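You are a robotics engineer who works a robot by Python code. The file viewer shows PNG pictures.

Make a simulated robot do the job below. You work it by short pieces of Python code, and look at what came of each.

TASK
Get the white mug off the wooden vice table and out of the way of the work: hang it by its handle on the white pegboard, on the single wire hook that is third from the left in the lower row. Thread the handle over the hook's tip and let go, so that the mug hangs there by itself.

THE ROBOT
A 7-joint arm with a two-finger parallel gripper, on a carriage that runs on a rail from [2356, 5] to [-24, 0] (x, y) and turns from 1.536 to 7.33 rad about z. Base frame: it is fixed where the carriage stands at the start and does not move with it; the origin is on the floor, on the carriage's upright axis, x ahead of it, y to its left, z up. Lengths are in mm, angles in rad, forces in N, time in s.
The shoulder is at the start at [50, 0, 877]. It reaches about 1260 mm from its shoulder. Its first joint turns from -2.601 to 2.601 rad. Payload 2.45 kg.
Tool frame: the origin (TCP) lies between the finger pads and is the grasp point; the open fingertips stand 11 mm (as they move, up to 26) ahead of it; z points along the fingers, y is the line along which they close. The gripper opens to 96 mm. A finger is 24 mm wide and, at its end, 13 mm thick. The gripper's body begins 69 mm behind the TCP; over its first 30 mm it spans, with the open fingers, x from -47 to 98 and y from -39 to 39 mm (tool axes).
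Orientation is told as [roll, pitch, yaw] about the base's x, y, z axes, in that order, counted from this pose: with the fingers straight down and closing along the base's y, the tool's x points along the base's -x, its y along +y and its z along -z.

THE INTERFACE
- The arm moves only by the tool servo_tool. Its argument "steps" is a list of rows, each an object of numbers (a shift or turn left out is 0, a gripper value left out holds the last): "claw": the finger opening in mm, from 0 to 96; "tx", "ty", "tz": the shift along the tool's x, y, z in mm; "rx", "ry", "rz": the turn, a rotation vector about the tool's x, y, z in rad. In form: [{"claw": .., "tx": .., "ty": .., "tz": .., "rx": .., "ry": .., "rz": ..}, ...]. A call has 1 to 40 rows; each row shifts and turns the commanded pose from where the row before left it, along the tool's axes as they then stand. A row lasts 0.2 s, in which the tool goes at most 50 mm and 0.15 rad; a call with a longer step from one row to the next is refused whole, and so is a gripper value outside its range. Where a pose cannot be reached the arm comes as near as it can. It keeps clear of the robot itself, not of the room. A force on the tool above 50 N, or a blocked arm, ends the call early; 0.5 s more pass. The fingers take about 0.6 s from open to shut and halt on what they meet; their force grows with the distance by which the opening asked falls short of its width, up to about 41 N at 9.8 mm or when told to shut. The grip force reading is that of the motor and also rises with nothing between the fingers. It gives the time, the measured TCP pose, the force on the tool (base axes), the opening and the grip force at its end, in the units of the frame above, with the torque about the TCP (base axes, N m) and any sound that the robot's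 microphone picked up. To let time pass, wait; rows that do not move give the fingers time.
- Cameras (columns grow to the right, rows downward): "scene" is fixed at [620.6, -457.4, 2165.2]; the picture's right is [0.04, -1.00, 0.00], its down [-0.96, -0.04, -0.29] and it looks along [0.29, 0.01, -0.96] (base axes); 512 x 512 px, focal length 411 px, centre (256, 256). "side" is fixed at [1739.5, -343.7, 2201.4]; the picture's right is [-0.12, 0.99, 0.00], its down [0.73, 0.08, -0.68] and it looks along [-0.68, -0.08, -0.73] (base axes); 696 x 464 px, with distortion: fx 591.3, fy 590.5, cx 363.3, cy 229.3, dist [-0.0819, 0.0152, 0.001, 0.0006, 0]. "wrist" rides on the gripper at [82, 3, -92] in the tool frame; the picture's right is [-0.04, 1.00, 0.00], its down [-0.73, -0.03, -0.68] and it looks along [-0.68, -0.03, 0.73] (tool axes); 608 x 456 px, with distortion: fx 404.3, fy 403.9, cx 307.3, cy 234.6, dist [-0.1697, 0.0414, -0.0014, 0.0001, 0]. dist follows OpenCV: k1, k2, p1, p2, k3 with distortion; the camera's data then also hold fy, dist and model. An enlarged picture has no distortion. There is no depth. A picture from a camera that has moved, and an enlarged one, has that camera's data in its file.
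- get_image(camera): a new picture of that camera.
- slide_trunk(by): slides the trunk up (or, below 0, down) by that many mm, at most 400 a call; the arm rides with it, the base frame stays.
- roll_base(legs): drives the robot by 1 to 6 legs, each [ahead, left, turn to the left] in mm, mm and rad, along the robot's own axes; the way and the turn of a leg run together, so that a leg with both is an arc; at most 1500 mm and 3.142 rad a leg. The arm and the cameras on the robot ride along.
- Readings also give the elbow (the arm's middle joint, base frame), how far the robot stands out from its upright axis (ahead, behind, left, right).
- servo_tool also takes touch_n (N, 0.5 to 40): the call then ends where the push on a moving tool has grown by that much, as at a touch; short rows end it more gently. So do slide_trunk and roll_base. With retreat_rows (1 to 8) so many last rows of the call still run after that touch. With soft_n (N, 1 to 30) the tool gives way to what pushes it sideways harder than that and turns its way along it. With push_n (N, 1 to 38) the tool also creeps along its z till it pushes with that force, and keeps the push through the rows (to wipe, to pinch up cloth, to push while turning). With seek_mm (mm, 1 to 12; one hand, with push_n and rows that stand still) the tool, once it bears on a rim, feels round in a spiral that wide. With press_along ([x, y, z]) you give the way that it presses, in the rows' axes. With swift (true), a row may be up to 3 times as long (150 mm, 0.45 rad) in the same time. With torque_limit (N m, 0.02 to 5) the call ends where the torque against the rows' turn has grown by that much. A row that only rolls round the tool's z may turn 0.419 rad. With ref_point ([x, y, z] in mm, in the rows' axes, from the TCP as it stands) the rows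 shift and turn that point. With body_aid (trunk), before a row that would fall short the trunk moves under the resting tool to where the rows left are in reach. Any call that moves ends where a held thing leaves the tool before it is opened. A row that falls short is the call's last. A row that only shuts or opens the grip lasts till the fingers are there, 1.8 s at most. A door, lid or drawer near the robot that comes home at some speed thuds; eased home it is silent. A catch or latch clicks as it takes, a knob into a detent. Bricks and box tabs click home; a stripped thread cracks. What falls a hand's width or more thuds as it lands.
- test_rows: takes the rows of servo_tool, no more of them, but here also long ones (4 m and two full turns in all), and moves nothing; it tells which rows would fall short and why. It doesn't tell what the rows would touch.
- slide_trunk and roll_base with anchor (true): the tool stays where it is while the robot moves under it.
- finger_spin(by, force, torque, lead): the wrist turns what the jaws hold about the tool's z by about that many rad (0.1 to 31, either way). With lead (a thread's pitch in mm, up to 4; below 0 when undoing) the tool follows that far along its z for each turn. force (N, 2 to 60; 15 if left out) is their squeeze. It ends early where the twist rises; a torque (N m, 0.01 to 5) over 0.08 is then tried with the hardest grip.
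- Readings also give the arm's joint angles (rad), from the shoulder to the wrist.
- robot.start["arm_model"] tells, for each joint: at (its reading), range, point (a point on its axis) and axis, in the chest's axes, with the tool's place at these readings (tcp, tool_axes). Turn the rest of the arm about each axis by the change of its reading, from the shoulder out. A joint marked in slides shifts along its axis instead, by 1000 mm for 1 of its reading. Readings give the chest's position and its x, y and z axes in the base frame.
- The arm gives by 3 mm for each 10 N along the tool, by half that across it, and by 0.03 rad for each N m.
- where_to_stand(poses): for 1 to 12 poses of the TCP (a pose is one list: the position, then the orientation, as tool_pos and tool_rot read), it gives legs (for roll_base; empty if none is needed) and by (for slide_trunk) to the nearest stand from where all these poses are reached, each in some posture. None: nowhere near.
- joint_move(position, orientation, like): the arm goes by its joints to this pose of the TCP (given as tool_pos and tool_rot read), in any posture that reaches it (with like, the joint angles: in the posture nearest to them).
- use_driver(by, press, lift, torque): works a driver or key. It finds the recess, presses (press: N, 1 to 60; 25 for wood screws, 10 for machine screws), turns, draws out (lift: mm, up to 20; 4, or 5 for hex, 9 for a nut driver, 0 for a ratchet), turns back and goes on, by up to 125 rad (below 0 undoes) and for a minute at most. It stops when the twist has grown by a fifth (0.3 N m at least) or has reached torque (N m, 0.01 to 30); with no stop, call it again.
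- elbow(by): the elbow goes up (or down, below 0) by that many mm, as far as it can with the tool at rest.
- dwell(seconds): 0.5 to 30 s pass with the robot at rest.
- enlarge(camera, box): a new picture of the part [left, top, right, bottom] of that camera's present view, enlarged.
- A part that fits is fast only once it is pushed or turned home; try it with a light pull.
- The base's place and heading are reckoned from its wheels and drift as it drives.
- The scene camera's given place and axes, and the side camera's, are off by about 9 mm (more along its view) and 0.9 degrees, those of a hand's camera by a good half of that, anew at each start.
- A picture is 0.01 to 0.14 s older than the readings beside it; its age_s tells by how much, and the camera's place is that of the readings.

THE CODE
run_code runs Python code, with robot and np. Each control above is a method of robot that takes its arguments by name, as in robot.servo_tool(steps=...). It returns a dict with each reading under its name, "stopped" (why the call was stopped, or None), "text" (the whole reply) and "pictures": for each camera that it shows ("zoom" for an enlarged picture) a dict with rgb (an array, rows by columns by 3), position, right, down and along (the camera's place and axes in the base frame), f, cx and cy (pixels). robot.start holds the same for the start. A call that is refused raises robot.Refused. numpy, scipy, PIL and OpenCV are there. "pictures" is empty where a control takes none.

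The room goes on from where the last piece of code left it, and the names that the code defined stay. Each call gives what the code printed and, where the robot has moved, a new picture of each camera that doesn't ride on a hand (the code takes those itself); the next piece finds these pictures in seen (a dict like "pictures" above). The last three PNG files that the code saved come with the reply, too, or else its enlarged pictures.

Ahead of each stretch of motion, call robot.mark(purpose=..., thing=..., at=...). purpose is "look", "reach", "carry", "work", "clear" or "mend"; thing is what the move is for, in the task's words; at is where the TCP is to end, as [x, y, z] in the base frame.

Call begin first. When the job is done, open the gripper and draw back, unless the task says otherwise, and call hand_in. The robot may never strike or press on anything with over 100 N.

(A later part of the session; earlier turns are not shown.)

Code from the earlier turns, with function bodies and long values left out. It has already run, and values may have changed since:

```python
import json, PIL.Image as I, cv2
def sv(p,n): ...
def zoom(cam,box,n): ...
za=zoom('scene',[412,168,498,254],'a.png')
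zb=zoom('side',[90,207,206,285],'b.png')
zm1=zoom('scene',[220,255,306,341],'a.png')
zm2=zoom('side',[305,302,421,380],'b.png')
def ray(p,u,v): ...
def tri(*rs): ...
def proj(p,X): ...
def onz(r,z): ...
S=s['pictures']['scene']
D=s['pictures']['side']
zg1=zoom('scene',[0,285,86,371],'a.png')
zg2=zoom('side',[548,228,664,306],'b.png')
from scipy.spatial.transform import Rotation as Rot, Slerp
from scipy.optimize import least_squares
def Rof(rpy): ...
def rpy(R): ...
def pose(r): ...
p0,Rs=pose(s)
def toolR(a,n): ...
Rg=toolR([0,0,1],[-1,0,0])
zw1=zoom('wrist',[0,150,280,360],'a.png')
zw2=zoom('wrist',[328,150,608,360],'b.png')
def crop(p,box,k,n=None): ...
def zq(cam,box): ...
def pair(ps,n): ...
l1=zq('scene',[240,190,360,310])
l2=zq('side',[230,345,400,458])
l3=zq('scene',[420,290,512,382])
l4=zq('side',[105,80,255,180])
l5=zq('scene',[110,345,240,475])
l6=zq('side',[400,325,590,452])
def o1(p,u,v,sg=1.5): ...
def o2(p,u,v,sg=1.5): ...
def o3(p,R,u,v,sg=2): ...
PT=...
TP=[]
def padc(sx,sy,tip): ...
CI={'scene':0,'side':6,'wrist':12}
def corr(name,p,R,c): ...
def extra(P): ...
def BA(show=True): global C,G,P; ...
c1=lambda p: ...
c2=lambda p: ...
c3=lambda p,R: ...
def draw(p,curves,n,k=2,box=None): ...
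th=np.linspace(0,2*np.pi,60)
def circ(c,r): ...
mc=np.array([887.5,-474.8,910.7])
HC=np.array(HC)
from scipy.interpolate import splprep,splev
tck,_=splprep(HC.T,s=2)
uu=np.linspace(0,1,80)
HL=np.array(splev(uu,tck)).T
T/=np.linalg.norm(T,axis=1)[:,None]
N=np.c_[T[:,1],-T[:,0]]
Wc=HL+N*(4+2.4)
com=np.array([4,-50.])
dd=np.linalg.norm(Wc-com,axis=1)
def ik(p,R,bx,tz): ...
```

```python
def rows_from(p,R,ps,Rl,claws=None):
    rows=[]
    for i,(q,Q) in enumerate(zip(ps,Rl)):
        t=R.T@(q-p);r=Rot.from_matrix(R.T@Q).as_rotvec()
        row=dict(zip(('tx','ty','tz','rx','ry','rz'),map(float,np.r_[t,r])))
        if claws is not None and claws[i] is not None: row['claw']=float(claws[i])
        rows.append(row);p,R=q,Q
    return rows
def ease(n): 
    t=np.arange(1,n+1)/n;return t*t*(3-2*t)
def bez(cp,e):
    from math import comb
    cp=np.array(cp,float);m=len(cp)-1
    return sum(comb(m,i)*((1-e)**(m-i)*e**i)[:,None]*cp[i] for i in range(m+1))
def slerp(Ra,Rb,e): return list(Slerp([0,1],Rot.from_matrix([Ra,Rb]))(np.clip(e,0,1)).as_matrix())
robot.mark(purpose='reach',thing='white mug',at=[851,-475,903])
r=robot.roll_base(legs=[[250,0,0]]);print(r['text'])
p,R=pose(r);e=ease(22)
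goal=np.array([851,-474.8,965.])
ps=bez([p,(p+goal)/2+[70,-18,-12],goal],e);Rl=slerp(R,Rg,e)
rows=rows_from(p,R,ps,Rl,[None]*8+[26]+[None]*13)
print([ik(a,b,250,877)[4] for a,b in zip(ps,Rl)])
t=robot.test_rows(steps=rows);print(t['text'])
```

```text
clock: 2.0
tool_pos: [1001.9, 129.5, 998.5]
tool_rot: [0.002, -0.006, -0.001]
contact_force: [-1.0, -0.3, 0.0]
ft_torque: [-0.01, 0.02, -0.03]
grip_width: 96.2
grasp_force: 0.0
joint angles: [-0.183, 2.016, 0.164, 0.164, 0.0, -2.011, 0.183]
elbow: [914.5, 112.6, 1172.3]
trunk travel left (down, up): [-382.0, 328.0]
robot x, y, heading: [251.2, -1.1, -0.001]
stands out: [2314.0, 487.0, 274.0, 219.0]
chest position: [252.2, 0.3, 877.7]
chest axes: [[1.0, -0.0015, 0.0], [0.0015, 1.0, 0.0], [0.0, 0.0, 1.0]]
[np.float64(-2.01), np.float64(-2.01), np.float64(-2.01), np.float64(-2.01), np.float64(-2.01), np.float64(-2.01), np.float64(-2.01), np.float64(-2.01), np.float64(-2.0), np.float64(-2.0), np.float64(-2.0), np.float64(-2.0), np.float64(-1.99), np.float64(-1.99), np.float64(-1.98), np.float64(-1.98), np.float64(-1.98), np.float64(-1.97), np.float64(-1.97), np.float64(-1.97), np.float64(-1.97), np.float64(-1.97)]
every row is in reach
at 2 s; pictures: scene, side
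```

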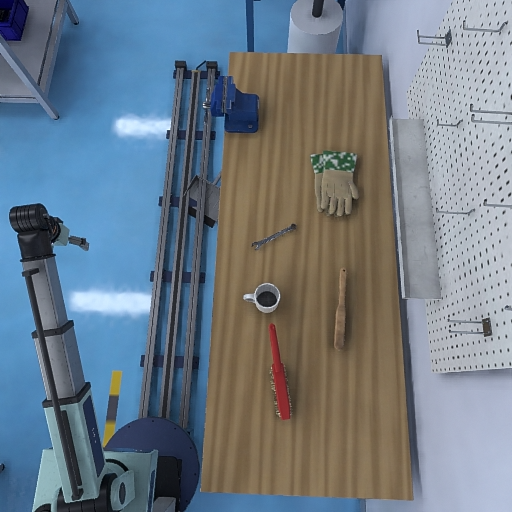

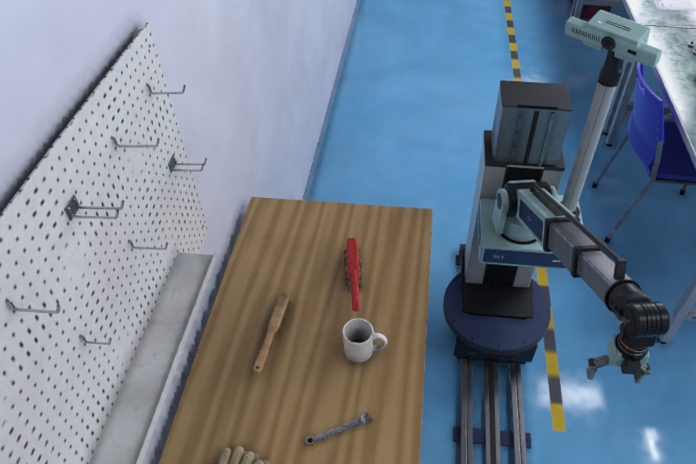

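```python
r=robot.servo_tool(steps=rows);print(r['text'])
p1,R1=pose(r)
w1=robot.get_image(camera='wrist')['pictures']['wrist']
draw(c3(w1,R1),[circ(mc,39.8),circ(mc,35.5),[P['whole'],P['rhole']]],'a.png',2)
m1=zq('scene',[220,255,306,341]);m2=zq('side',[290,272,430,365]);pair([m1,m2],'b.png')
```

```text
clock: 6.7
tool_pos: [852.9, -474.7, 965.9]
tool_rot: [-0.002, -0.003, -1.569]
contact_force: [-0.4, -0.7, 0.1]
ft_torque: [0.01, 0.01, -0.01]
grip_width: 25.2
grasp_force: 0.1
joint angles: [0.712, 1.967, 0.164, 0.164, -0.003, -1.967, 0.855]
elbow: [785.4, -413.4, 1144.0]
joints allow a turn about the tool's z of: [2.094, -3.84]
trunk travel left (down, up): [-382.0, 328.0]
robot x, y, heading: [253.2, -2.4, -0.004]
stands out: [2313.0, 487.0, 274.0, 527.0]
chest position: [251.5, -0.0, 877.5]
chest axes: [[1.0, -0.0015, 0.0], [0.0015, 1.0, 0.0001], [0.0, -0.0001, 1.0]]
at 7 s; pictures: scene, side, a.png, b.png
```

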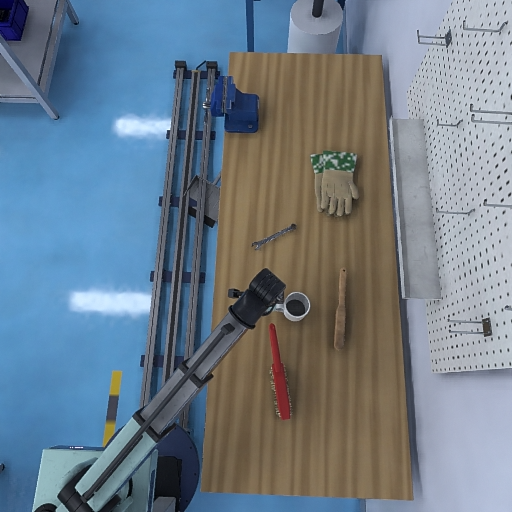

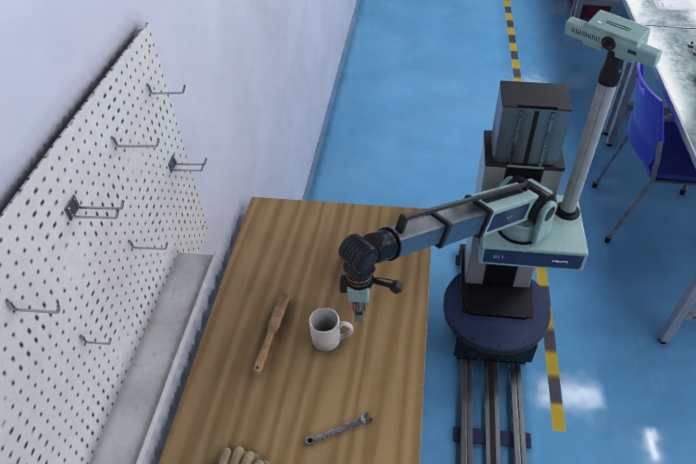

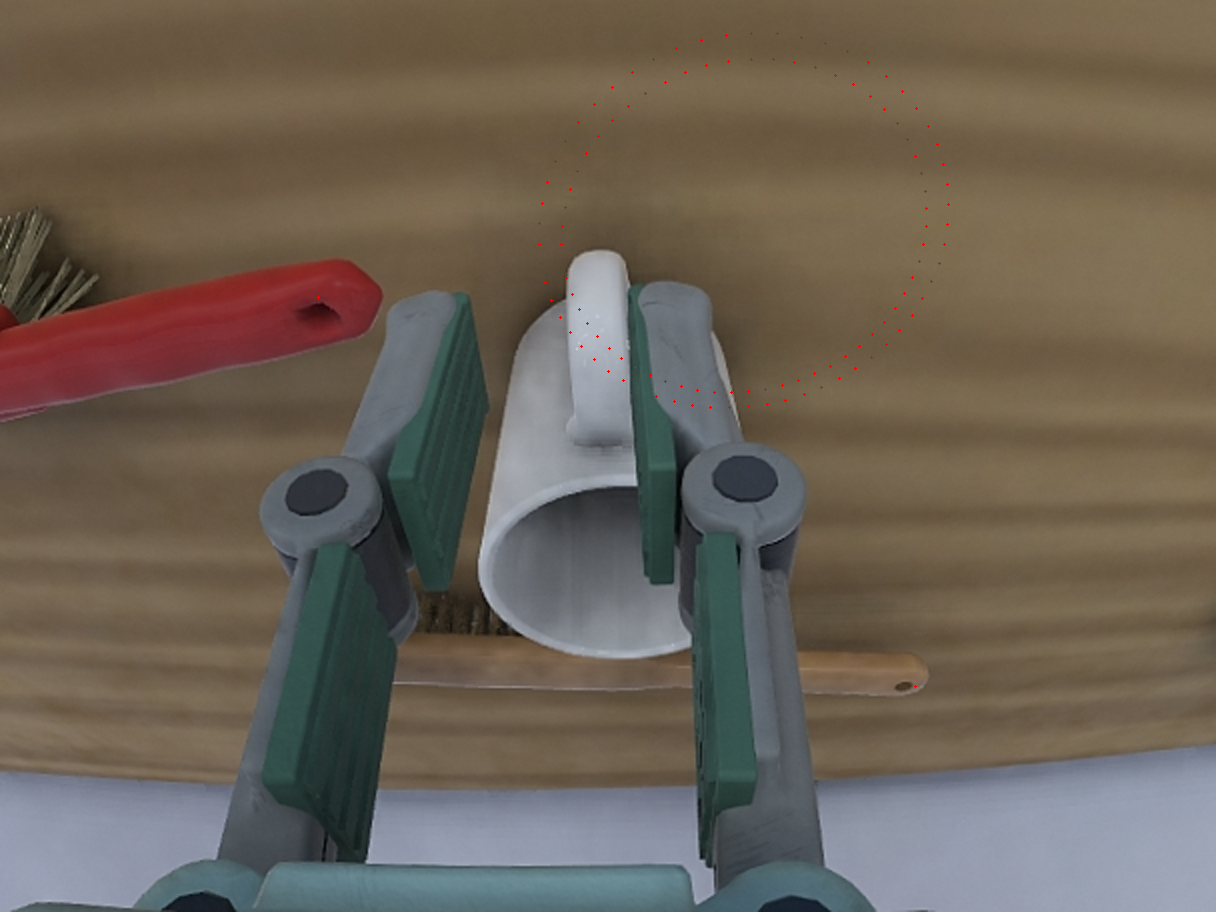

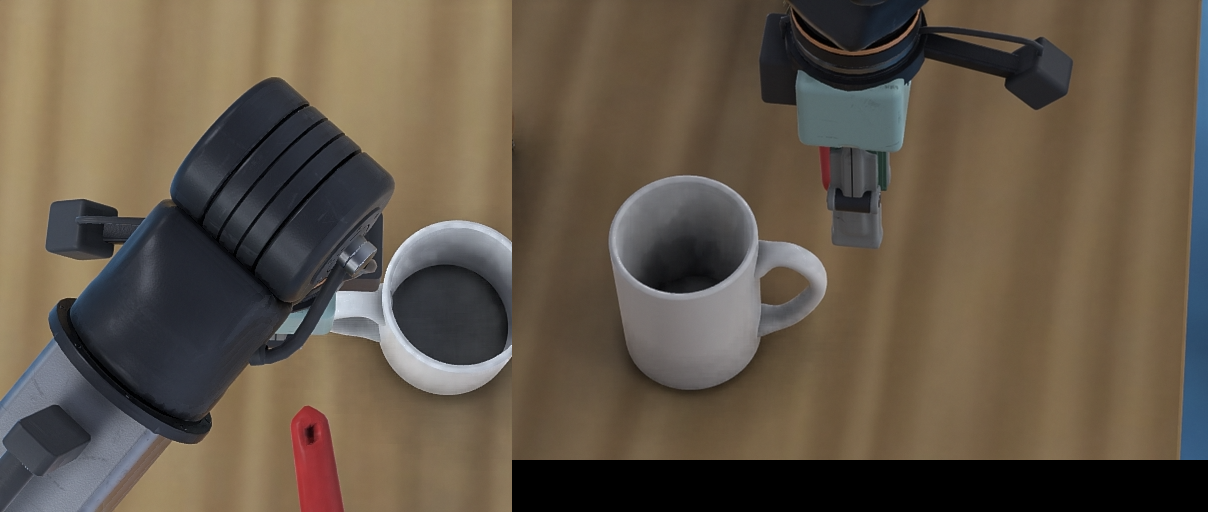

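```python
n1=zq('scene',[253,264,339,350]);n2=zq('side',[275,290,391,368]);pair([n1,n2],'a.png')
zw3=zoom('wrist',[130,100,450,340],'b.png')
zw4=zoom('wrist',[330,260,490,380],'c.png')
```

```text
b.png (454, 608, 3) 727.2 338.5 255.1
c.png (454, 608, 3) 1418.6 -76.7 -89.4
at 7 s; pictures: a.png, b.png, c.png
```

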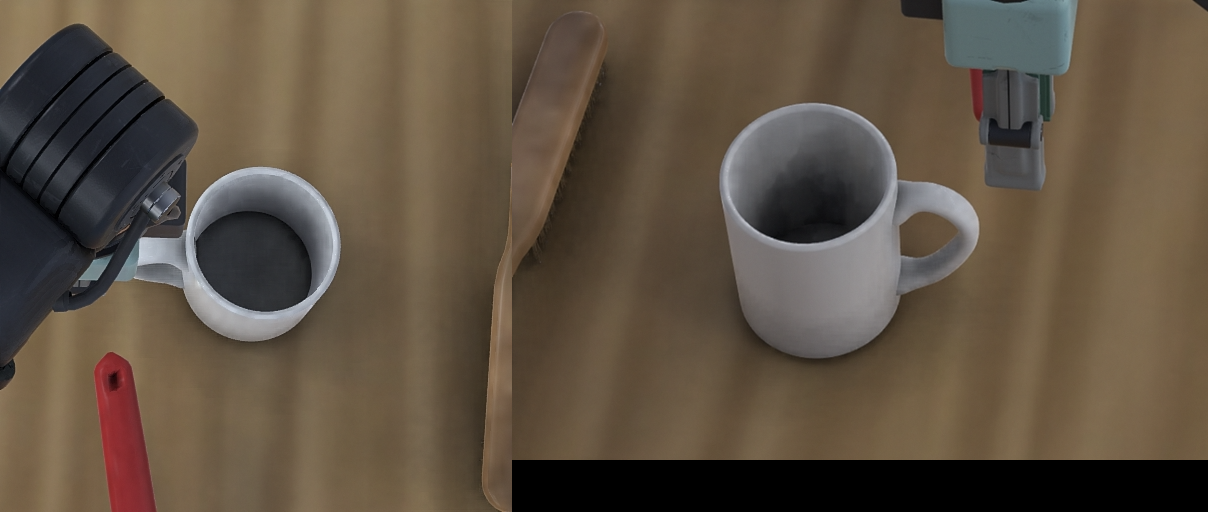

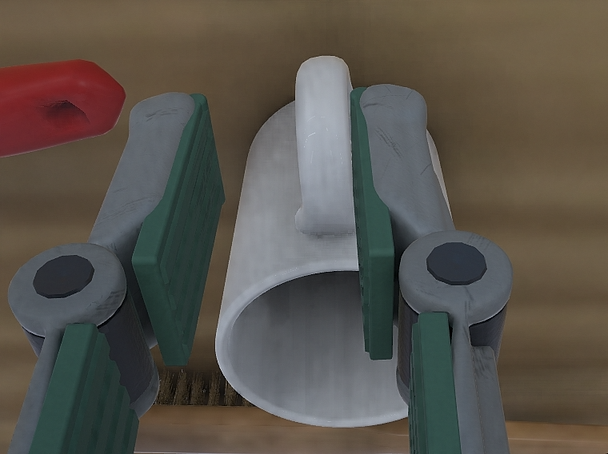

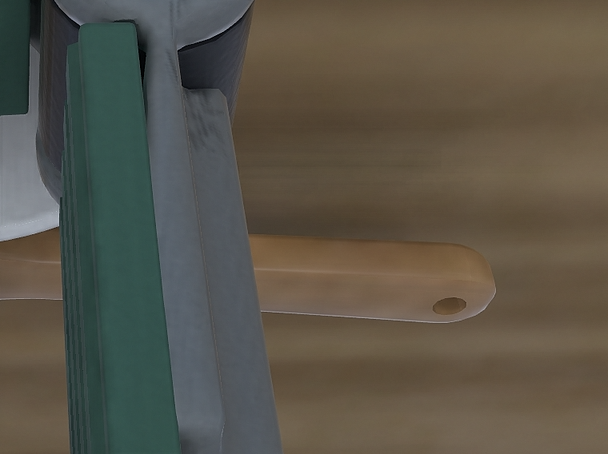

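```python
PT['whole'].append(o3(zw4,R1,449.5,306,4));PT['rhole'].append(o3(zw3,R1,65,113,5))
def padn(sx,sy,tip,hw=12.6,dz=14.6): return lambda g:np.array([sx*g[0],sy*hw,dz+(g[1] if tip else g[2])])
for f_,o in [(padn(1,-1,1),o3(zw3,R1,206,94,4)),(padn(-1,-1,1),o3(zw3,R1,225,200,4)),(padn(-1,-1,0),o3(zw3,R1,187,367,4)),(padn(1,-1,0),o3(zw3,R1,158,263,5)),
 (padn(1,1,1),o3(zw3,R1,351,88,4)),(padn(1,1,0),o3(zw3,R1,368,256,5)),(padn(-1,1,0),o3(zw3,R1,370,359,4)),(padn(0,1,1,24.6),o2(n2,1015-512,189,2.5))]:
    TP.append((f_,(p1,R1),o))
PT['rim']=[o1(n1,263,242,1.5),o2(n2,808.5-512,177,1.5)]
BA()
mc2=P['rim']-[0,0,1]
def mugcurves(c,a,h):
    a=np.array(a,float);h=np.array(h,float);n=np.cross(a,h)
    ci=lambda r,d:c+d*a+r*np.cos(th)[:,None]*h+r*np.sin(th)[:,None]*n
    hl=c+HL[::2,:1]*h+(HL[::2,1:]+1)*a
    return [ci(39.8,0),ci(35.5,0),ci(37,-88),hl+7.2*n,hl-7.2*n]
cu=mugcurves(mc2,[0,0,1],[0,1,0])
draw(c3(zw3,R1),cu,'a.png',2);draw(c1(n1),cu,'b.png',3,(90,140,370,380));draw(c2(n2),cu,'c.png',3,(190,90,490,370));
```

```text
cost 43.93119611739587 153 78 max 2.6553617731200703 112
[[ 0.0106 -0.0054 -0.006   4.0618 -7.3925  1.9672]
 [-0.0167  0.0107 -0.0006  0.4119 -1.2271 -9.1372]
 [-0.0076  0.0083  0.0031 -6.3488  9.1528  4.8389]] [ 11.4  10.9 -32.6]
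tip [1002.6 -838.7 1335.1] [2.2 2.  2.1]
bend [1002.7 -846.6 1317.5] [2.3 2.2 2.5]
root [1002.7 -916.3 1312.7] [2.3 2.3 2.5]
ring [1152.4 -563.3  823.2] [1.5 1.4 2.9]
whole [ 988.2 -728.4  854. ] [1.3 1.6 2. ]
rhole [ 791.1 -496.2  891.1] [1.4 1.3 2.6]
d1 [ 760.1 -838.5 1336.6] [2.3 2.  2.2]
d2 [ 738.  -838.8 1336.2] [2.4 1.9 2.2]
u4 [ 749.9 -838.6 1539. ] [3.  2.2 2.1]
u3 [ 927.4 -828.5 1539.2] [2.8 2.3 2. ]
b1 [715.5 137.3   9. ] [3.9 2.  4.6]
b2 [ 715.6 -133.8    9. ] [3.9 1.9 4.6]
b3 [269.2 137.3   9.1] [4.7 2.3 4.6]
b4 [ 269.1 -134.1    9. ] [4.7 2.2 4.6]
y1 [662.4 290.7  -0.1] [4.  2.3 1.9]
y2 [662.4 240.9  -0.2] [4.  2.2 1.9]
tc1 [ 319.1 -300.8  819. ] [3.5 2.5 5.5]
tc2 [ 321.1 -916.2  818.9] [3.8 3.3 5.5]
rim [ 860.5 -570.6  909.9] [1.3 1.2 2.2]
at 7 s; pictures: a.png, b.png, c.png
```

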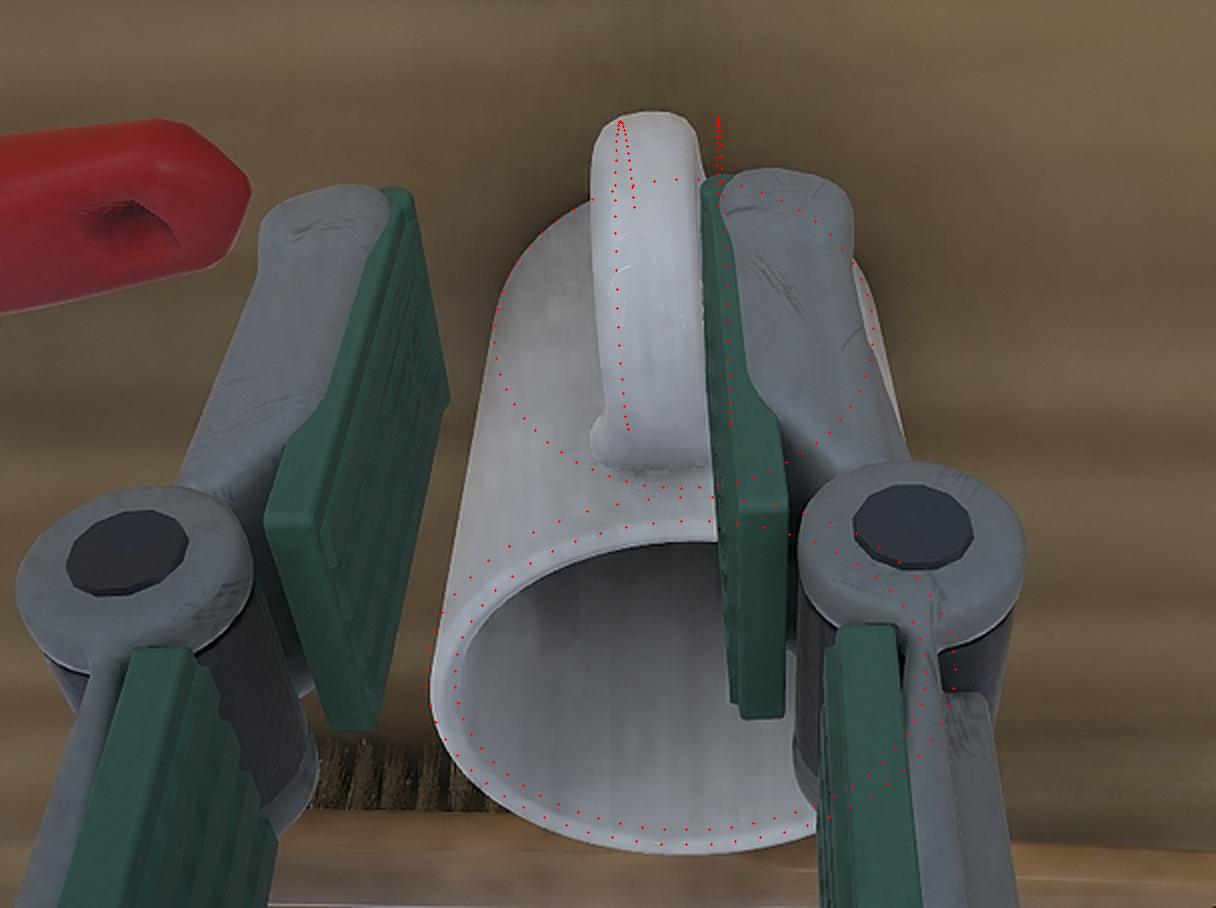

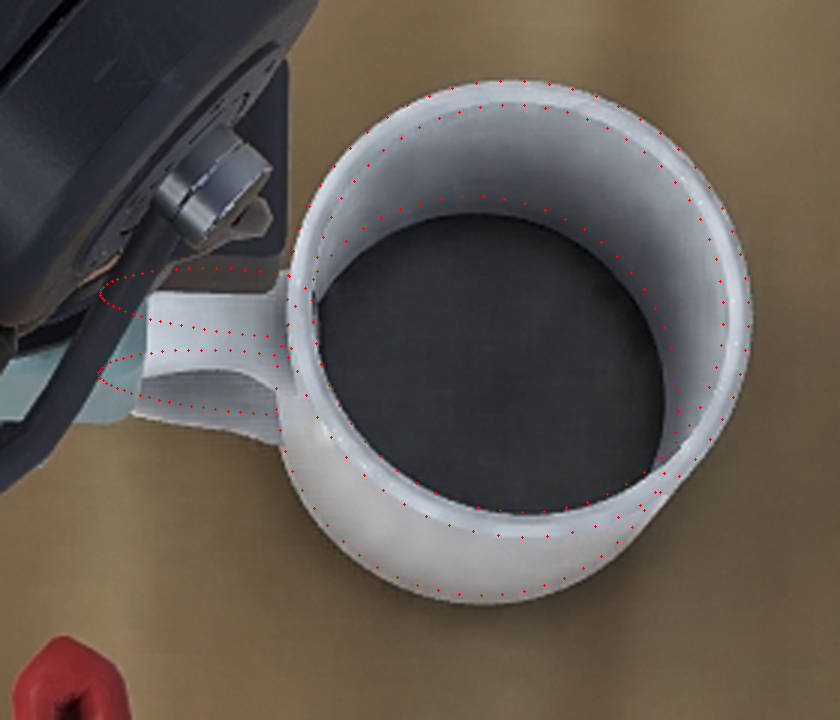

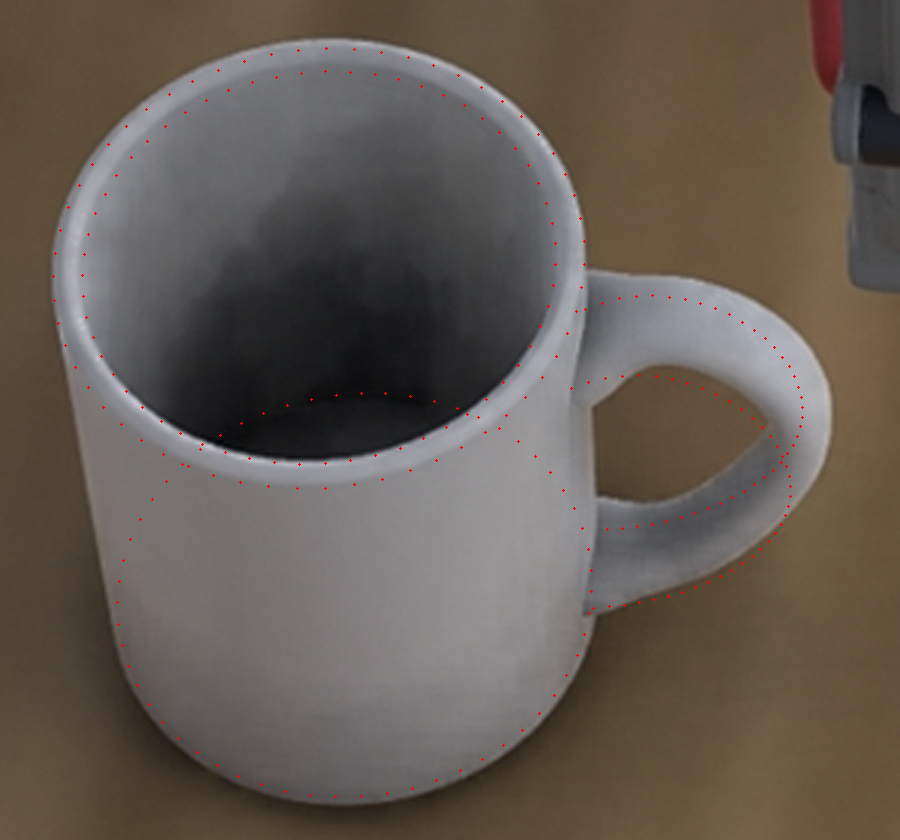

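```python
mc2=np.array([860.5,-571.0,909.5]);hd=np.array([-0.05,1,0]);hd/=np.linalg.norm(hd);nd=np.cross([0,0,1],hd)
Rg=toolR([0,0,1],nd);pg=mc2+36.6*nd;pg[2]=902
robot.mark(purpose='reach',thing='white mug',at=pg.tolist())
p,R=pose(r);e=ease(6);pa=pg+[0,0,45]
ps=bez([p,pg+[0,0,62],pa],e)
r=robot.servo_tool(steps=rows_from(p,R,ps,slerp(R,Rg,e)));print(r['text'],pa)
p2,R2=pose(r)
cu=mugcurves(mc2,[0,0,1],hd)
w2=robot.get_image(camera='wrist')['pictures']['wrist'];draw(c3(w2,R2),cu,'a.png',2)
n3=zq('side',[275,280,391,358]);draw(c2(n3),cu,'b.png',2);
```

```text
clock: 8.3
tool_pos: [822.7, -573.1, 947.4]
tool_rot: [0.001, 0.001, -1.525]
contact_force: [-0.1, 0.7, 1.1]
ft_torque: [0.01, -0.01, -0.01]
grip_width: 25.2
grasp_force: 0.1
joint angles: [0.833, 1.927, 0.183, 0.183, 0.002, -1.927, 0.691]
elbow: [760.9, -502.6, 1127.0]
joints allow a turn about the tool's z of: [2.269, -3.665]
trunk travel left (down, up): [-382.0, 328.0]
robot x, y, heading: [253.2, -2.4, -0.004]
stands out: [2313.0, 487.0, 274.0, 626.0]
chest position: [251.6, -0.0, 877.5]
chest axes: [[1.0, -0.0015, 0.0], [0.0015, 1.0, 0.0], [0.0, 0.0, 1.0]] [ 823.9456644  -572.82771678  947.        ]
at 8 s; pictures: scene, side, a.png, b.png
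```

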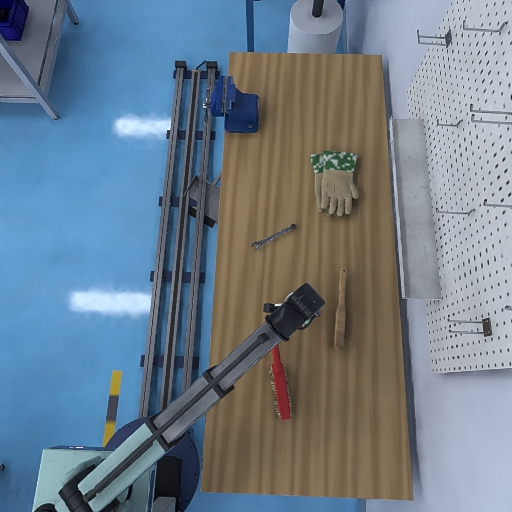

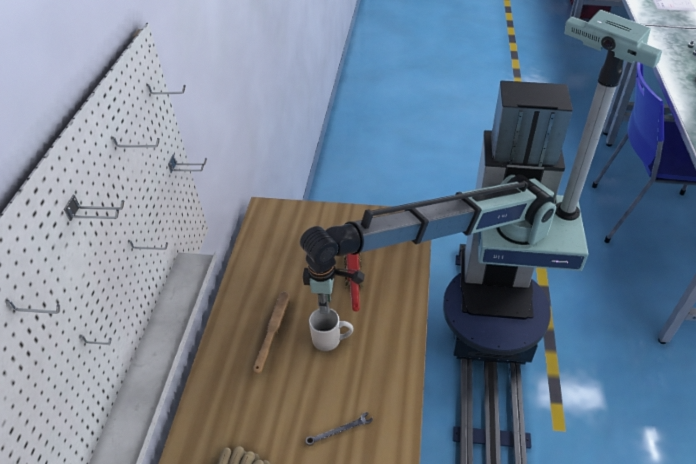

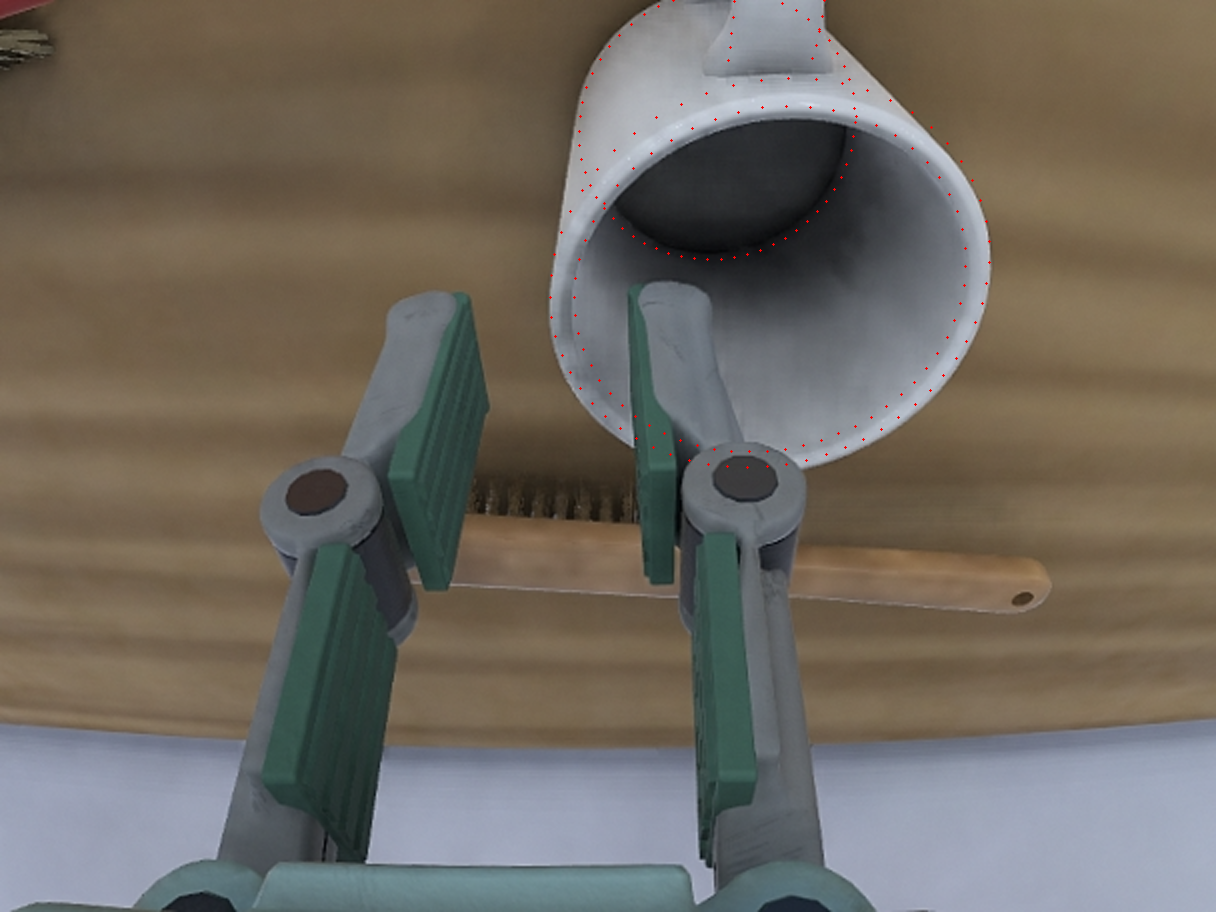

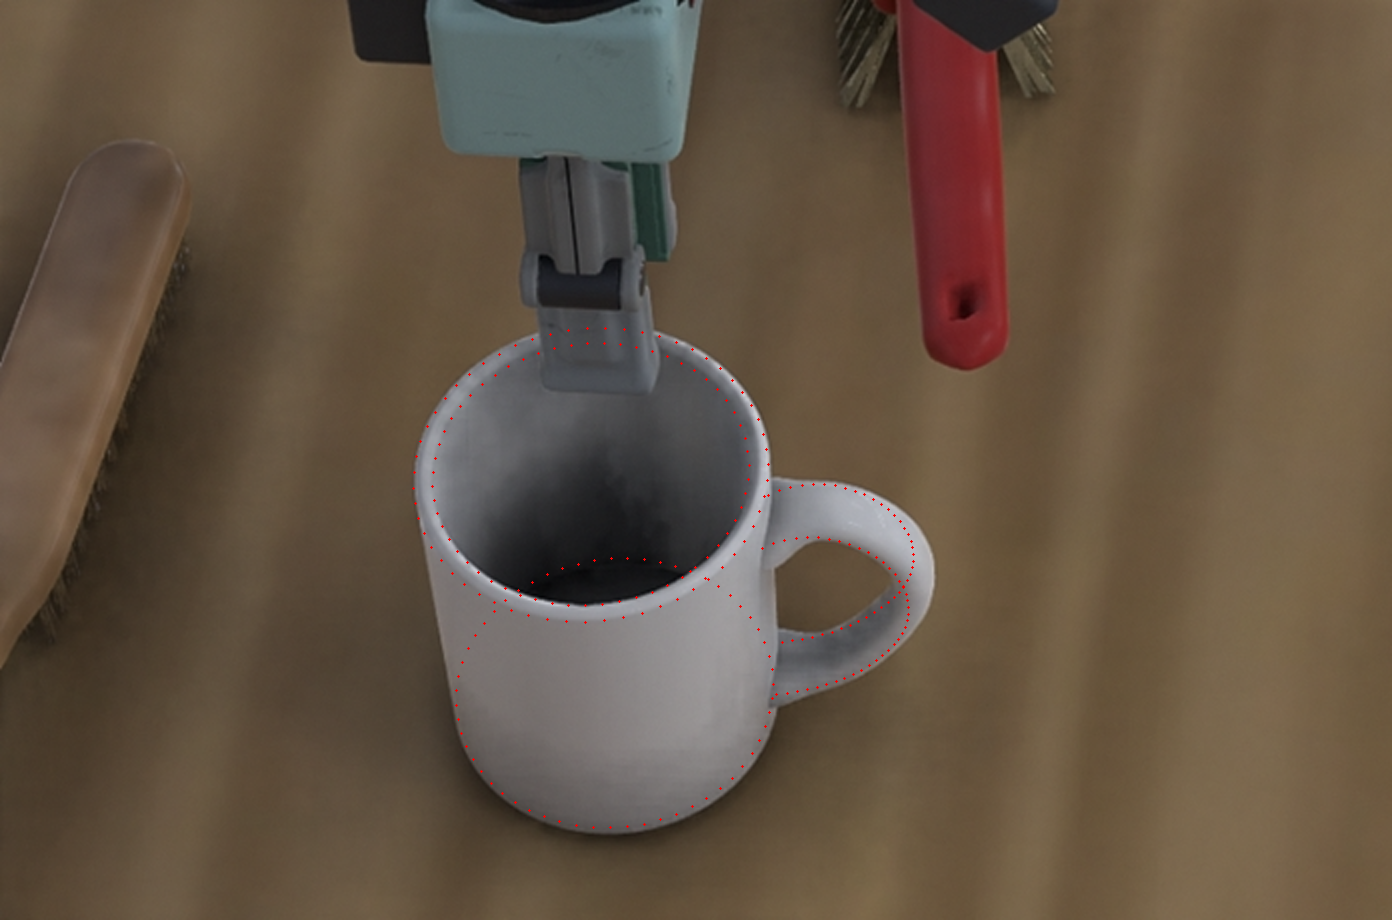

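```python
p,R=pose(r);e=ease(5)
pg2=pg+[0,-0.6,-1]
rows=rows_from(p,R,bez([p,pg2],e),[R]*5)
r=robot.servo_tool(steps=rows+[{},{'claw':0}]);print(r['text'])
p3,R3=pose(r)
w3=robot.get_image(camera='wrist')['pictures']['wrist'];draw(c3(w3,R3),cu,'a.png',2)
n4=zq('side',[275,280,391,358]);draw(c2(n4),cu,'b.png',2);
```

```text
clock: 10.4
tool_pos: [823.2, -572.8, 902.5]
tool_rot: [0.002, 0.001, -1.525]
contact_force: [-0.3, 0.0, 0.2]
mean force: [-0.16, 0.13, 0.2]
ft_torque: [0.02, -0.1, 0.06]
grip_width: 6.3
grasp_force: 41.2
joint angles: [0.833, 1.873, 0.175, 0.175, 0.003, -1.873, 0.691]
elbow: [758.8, -505.0, 1088.2]
joints allow a turn about the tool's z of: [2.269, -3.665]
trunk travel left (down, up): [-382.0, 328.0]
robot x, y, heading: [253.1, -2.4, -0.004]
stands out: [2313.0, 487.0, 274.0, 624.0]
chest position: [251.5, 0.1, 877.5]
chest axes: [[1.0, -0.0015, 0.0001], [0.0015, 1.0, 0.0], [-0.0001, 0.0, 1.0]]
at 10 s; pictures: scene, side, a.png, b.png
```

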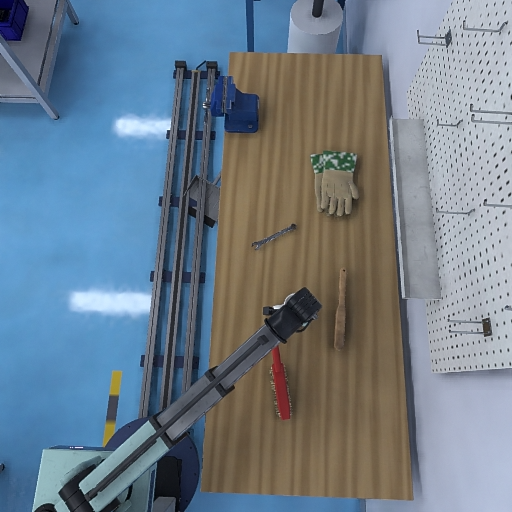

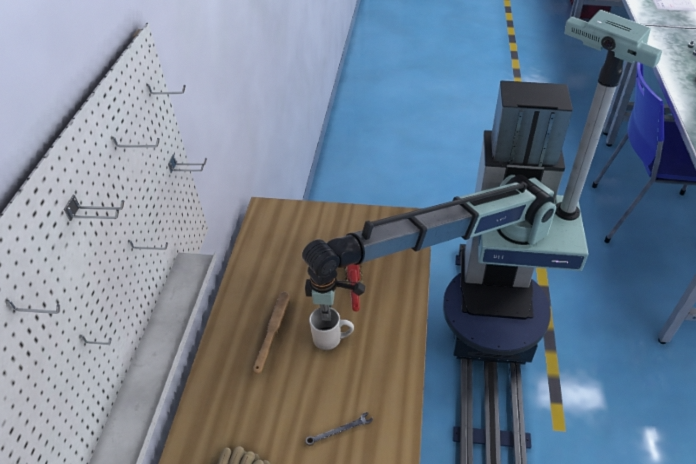

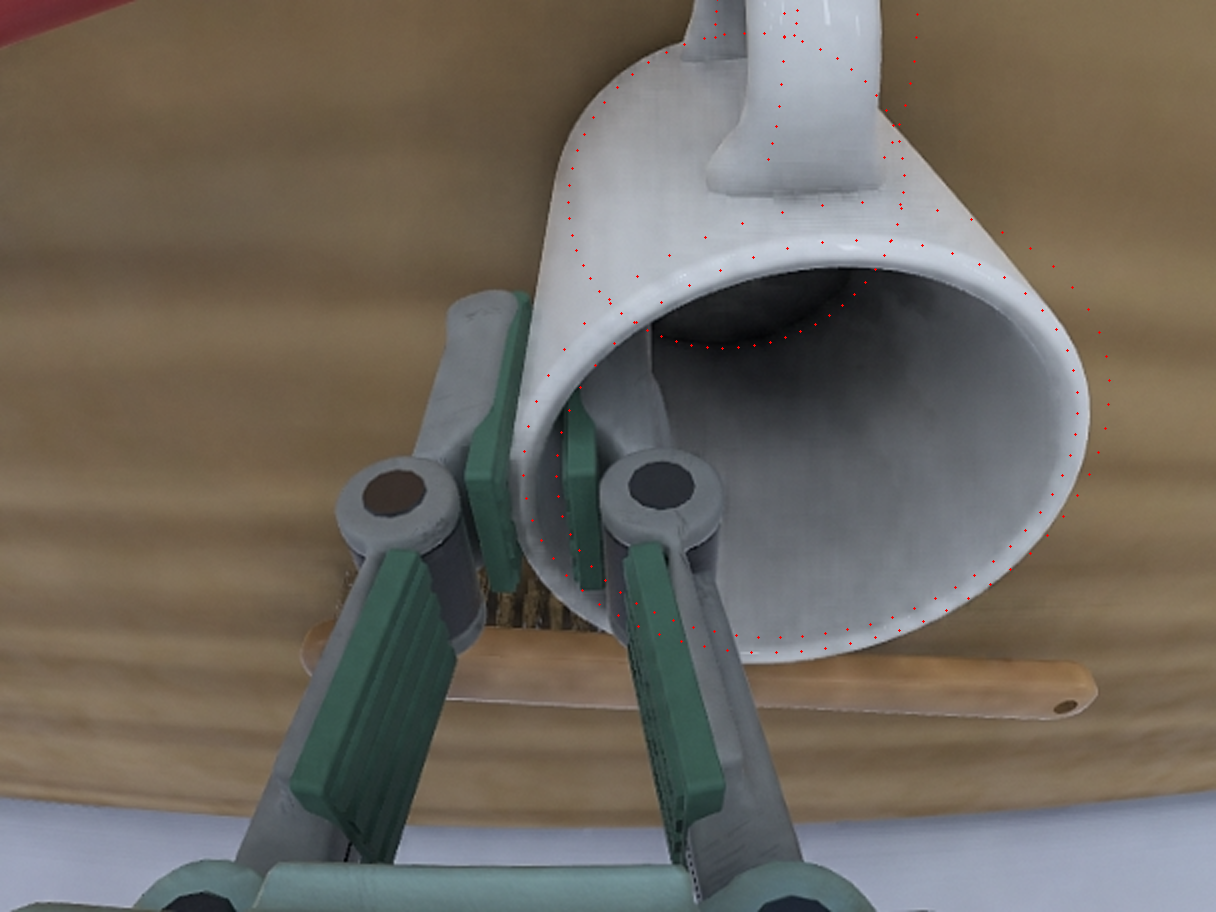

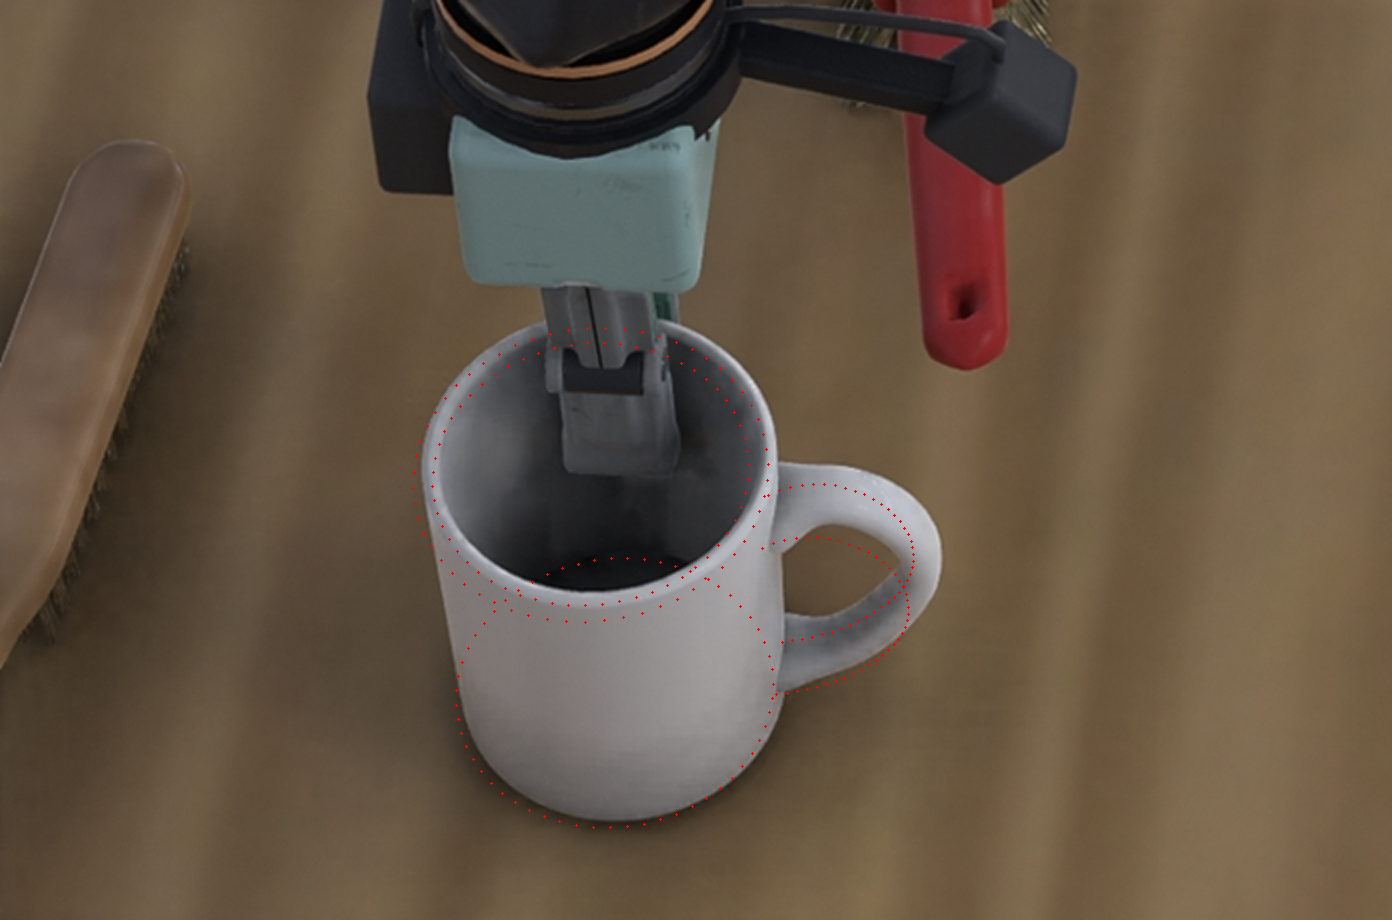

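```python
def hangR(t,ps_):
    t=np.radians(t);q=np.radians(ps_);return toolR([-np.sin(t)*np.cos(q),np.sin(q),np.cos(t)*np.cos(q)],[0,1,0])
holeT=np.array([54,35.5,32.]);Rt=hangR(42,10)
ppre=np.array([1002.6,-808,1328])-Rt@holeT
robot.mark(purpose='carry',thing='white mug to the third hook of the lower row',at=ppre.tolist())
r=robot.slide_trunk(by=315);print(r['text'])
w4=robot.get_image(camera='wrist')['pictures']['wrist'];sv(w4,'a.png')
p,R=pose(r);e=ease(20)
ps=bez([p,ppre+[-20,80,-8],ppre],e);Rl=slerp(R,Rt,e);rows=rows_from(p,R,ps,Rl)
for a,b in list(zip(ps,Rl))[::3]: print(a.round(),ik(a,b,251,1192))
t=robot.test_rows(steps=rows);print(t['text'])
if 'every row' in t['text'] and r['stopped'] is None and 3<r['grip_width']<9 and r['contact_force'][2]<-1:
    r=robot.servo_tool(steps=rows);print(r['text'],ppre,rpy(Rt))
    w5=robot.get_image(camera='wrist')['pictures']['wrist'];pair([w4,w5],'a.png')
    k1=zoom('scene',[385,180,471,266],'b.png');k2=zoom('side',[110,207,226,285],'c.png')
```

```text
clock: 14.9
tool_pos: [822.8, -571.4, 1214.4]
tool_rot: [0.002, 0.001, -1.525]
contact_force: [0.5, 1.1, -2.9]
ft_torque: [0.01, 0.12, 0.01]
grip_width: 6.3
grasp_force: 40.8
joint angles: [0.833, 1.868, 0.175, 0.175, 0.003, -1.868, 0.693]
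elbow: [758.8, -503.6, 1400.6]
trunk travel left (down, up): [-697.0, 13.0]
robot x, y, heading: [253.2, -2.4, -0.004]
stands out: [2313.0, 487.0, 274.0, 625.0]
chest position: [252.8, 0.9, 1194.4]
chest axes: [[1.0, -0.0015, -0.0001], [0.0015, 1.0, 0.0002], [0.0001, -0.0002, 1.0]]
[ 824. -573. 1216.] [  0.83   1.87 812.08   0.01  -1.87   0.71]
[ 843. -595. 1232.] [  0.86   1.88 840.59   0.09  -1.86   0.86]
[ 874. -634. 1258.] [  0.89   1.89 881.64   0.23  -1.81   1.15]
[ 905. -678. 1283.] [  0.93   1.89 913.31   0.37  -1.69   1.49]
[ 928. -720. 1300.] [  0.95   1.89 927.56   0.46  -1.53   1.82]
[ 940. -750. 1308.] [  0.97   1.88 929.58   0.48  -1.38   2.09]
[ 945. -766. 1311.] [  0.97   1.87 928.24   0.48  -1.3    2.24]
every row is in reach
clock: 19.8
tool_pos: [946.1, -768.1, 1311.1]
tool_rot: [0.17, 0.735, -3.142]
contact_force: [0.3, 0.1, -2.9]
ft_torque: [0.1, 0.06, -0.02]
grip_width: 6.3
grasp_force: 40.5
joint angles: [0.969, 1.873, 0.234, 0.234, 0.487, -1.293, 2.243]
elbow: [747.1, -651.6, 1439.1]
joints allow a turn about the tool's z of: [0.698, -5.236]
trunk travel left (down, up): [-697.0, 13.0]
robot x, y, heading: [253.2, -2.4, -0.004]
stands out: [2313.0, 487.0, 273.0, 795.0]
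chest position: [252.8, 0.8, 1194.2]
chest axes: [[1.0, -0.0015, -0.0001], [0.0015, 1.0, 0.0002], [0.0001, -0.0002, 1.0]] [ 945.50816166 -767.48258308 1310.70517646] [0.17453293 0.73303829 3.14159265]
b.png (512, 512, 3) 2449.2 -768.0 452.5
c.png (460, 696, 3) 3424.3 1492.9 132.1
at 20 s; pictures: scene, side, a.png, b.png, c.png
```

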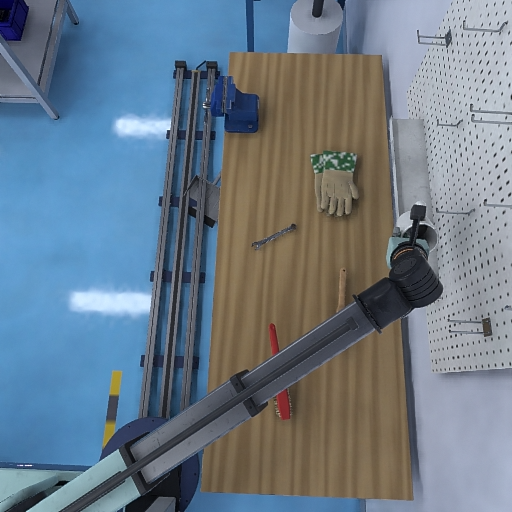

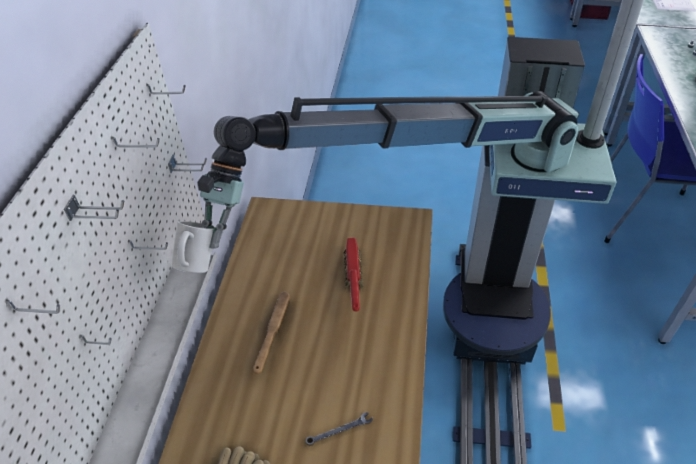

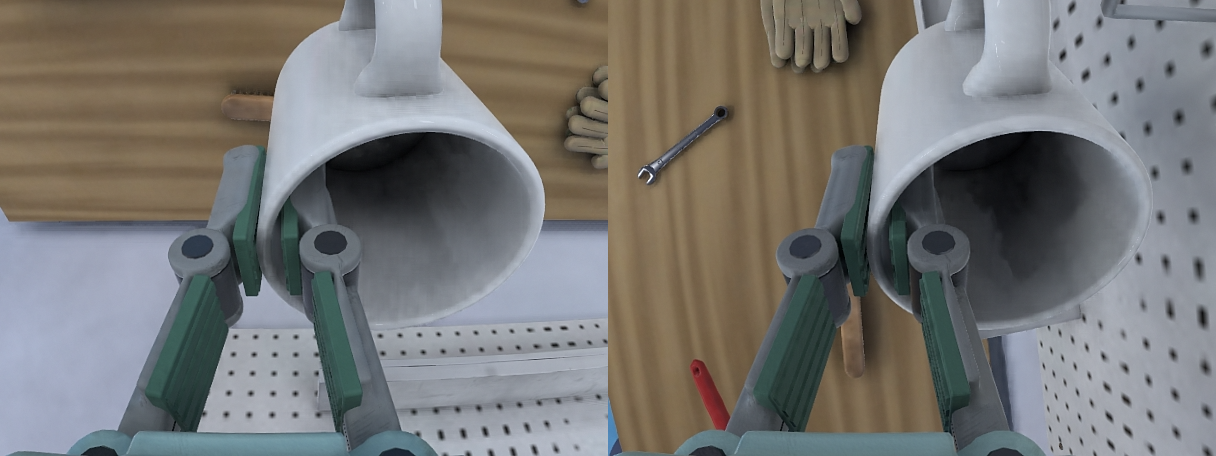

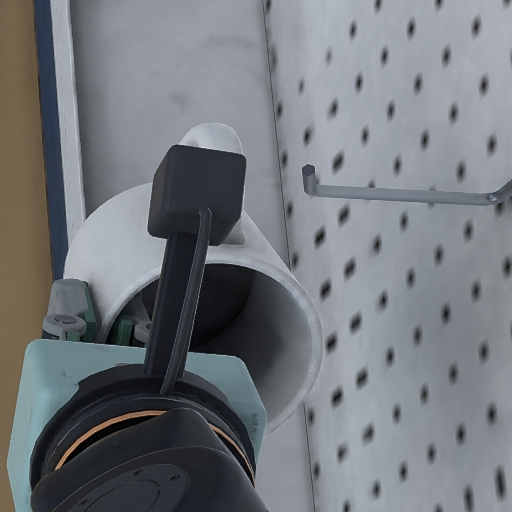

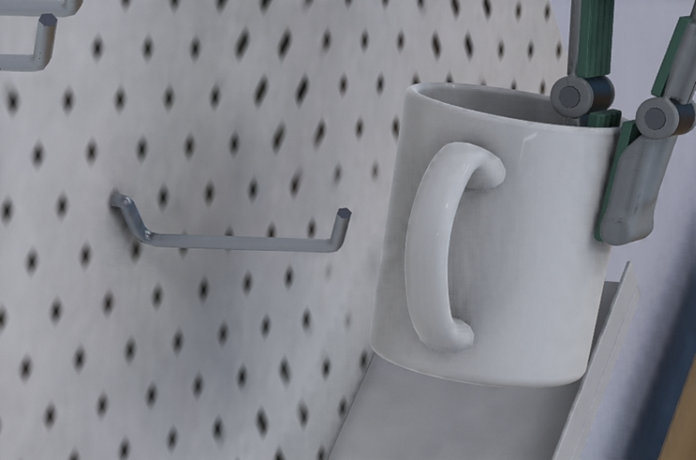

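```python
p5,R5=pose(r)
rimT=np.array([1,35,-8.5])
def hookc(): return [np.linspace(P['tip'],P['bend'],8),np.linspace(P['bend'],P['root'],20)]
cu=mugcurves(p5+R5@rimT,-R5[:,2],R5[:,0])+hookc()
draw(c3(w5,R5),cu,'a.png',2);draw(c1(k1),cu,'b.png',3,(40,100,400,440));draw(c2(k2),cu,'c.png',3,(290,60,696,400));
```

```text
at 20 s; pictures: a.png, b.png, c.png
```

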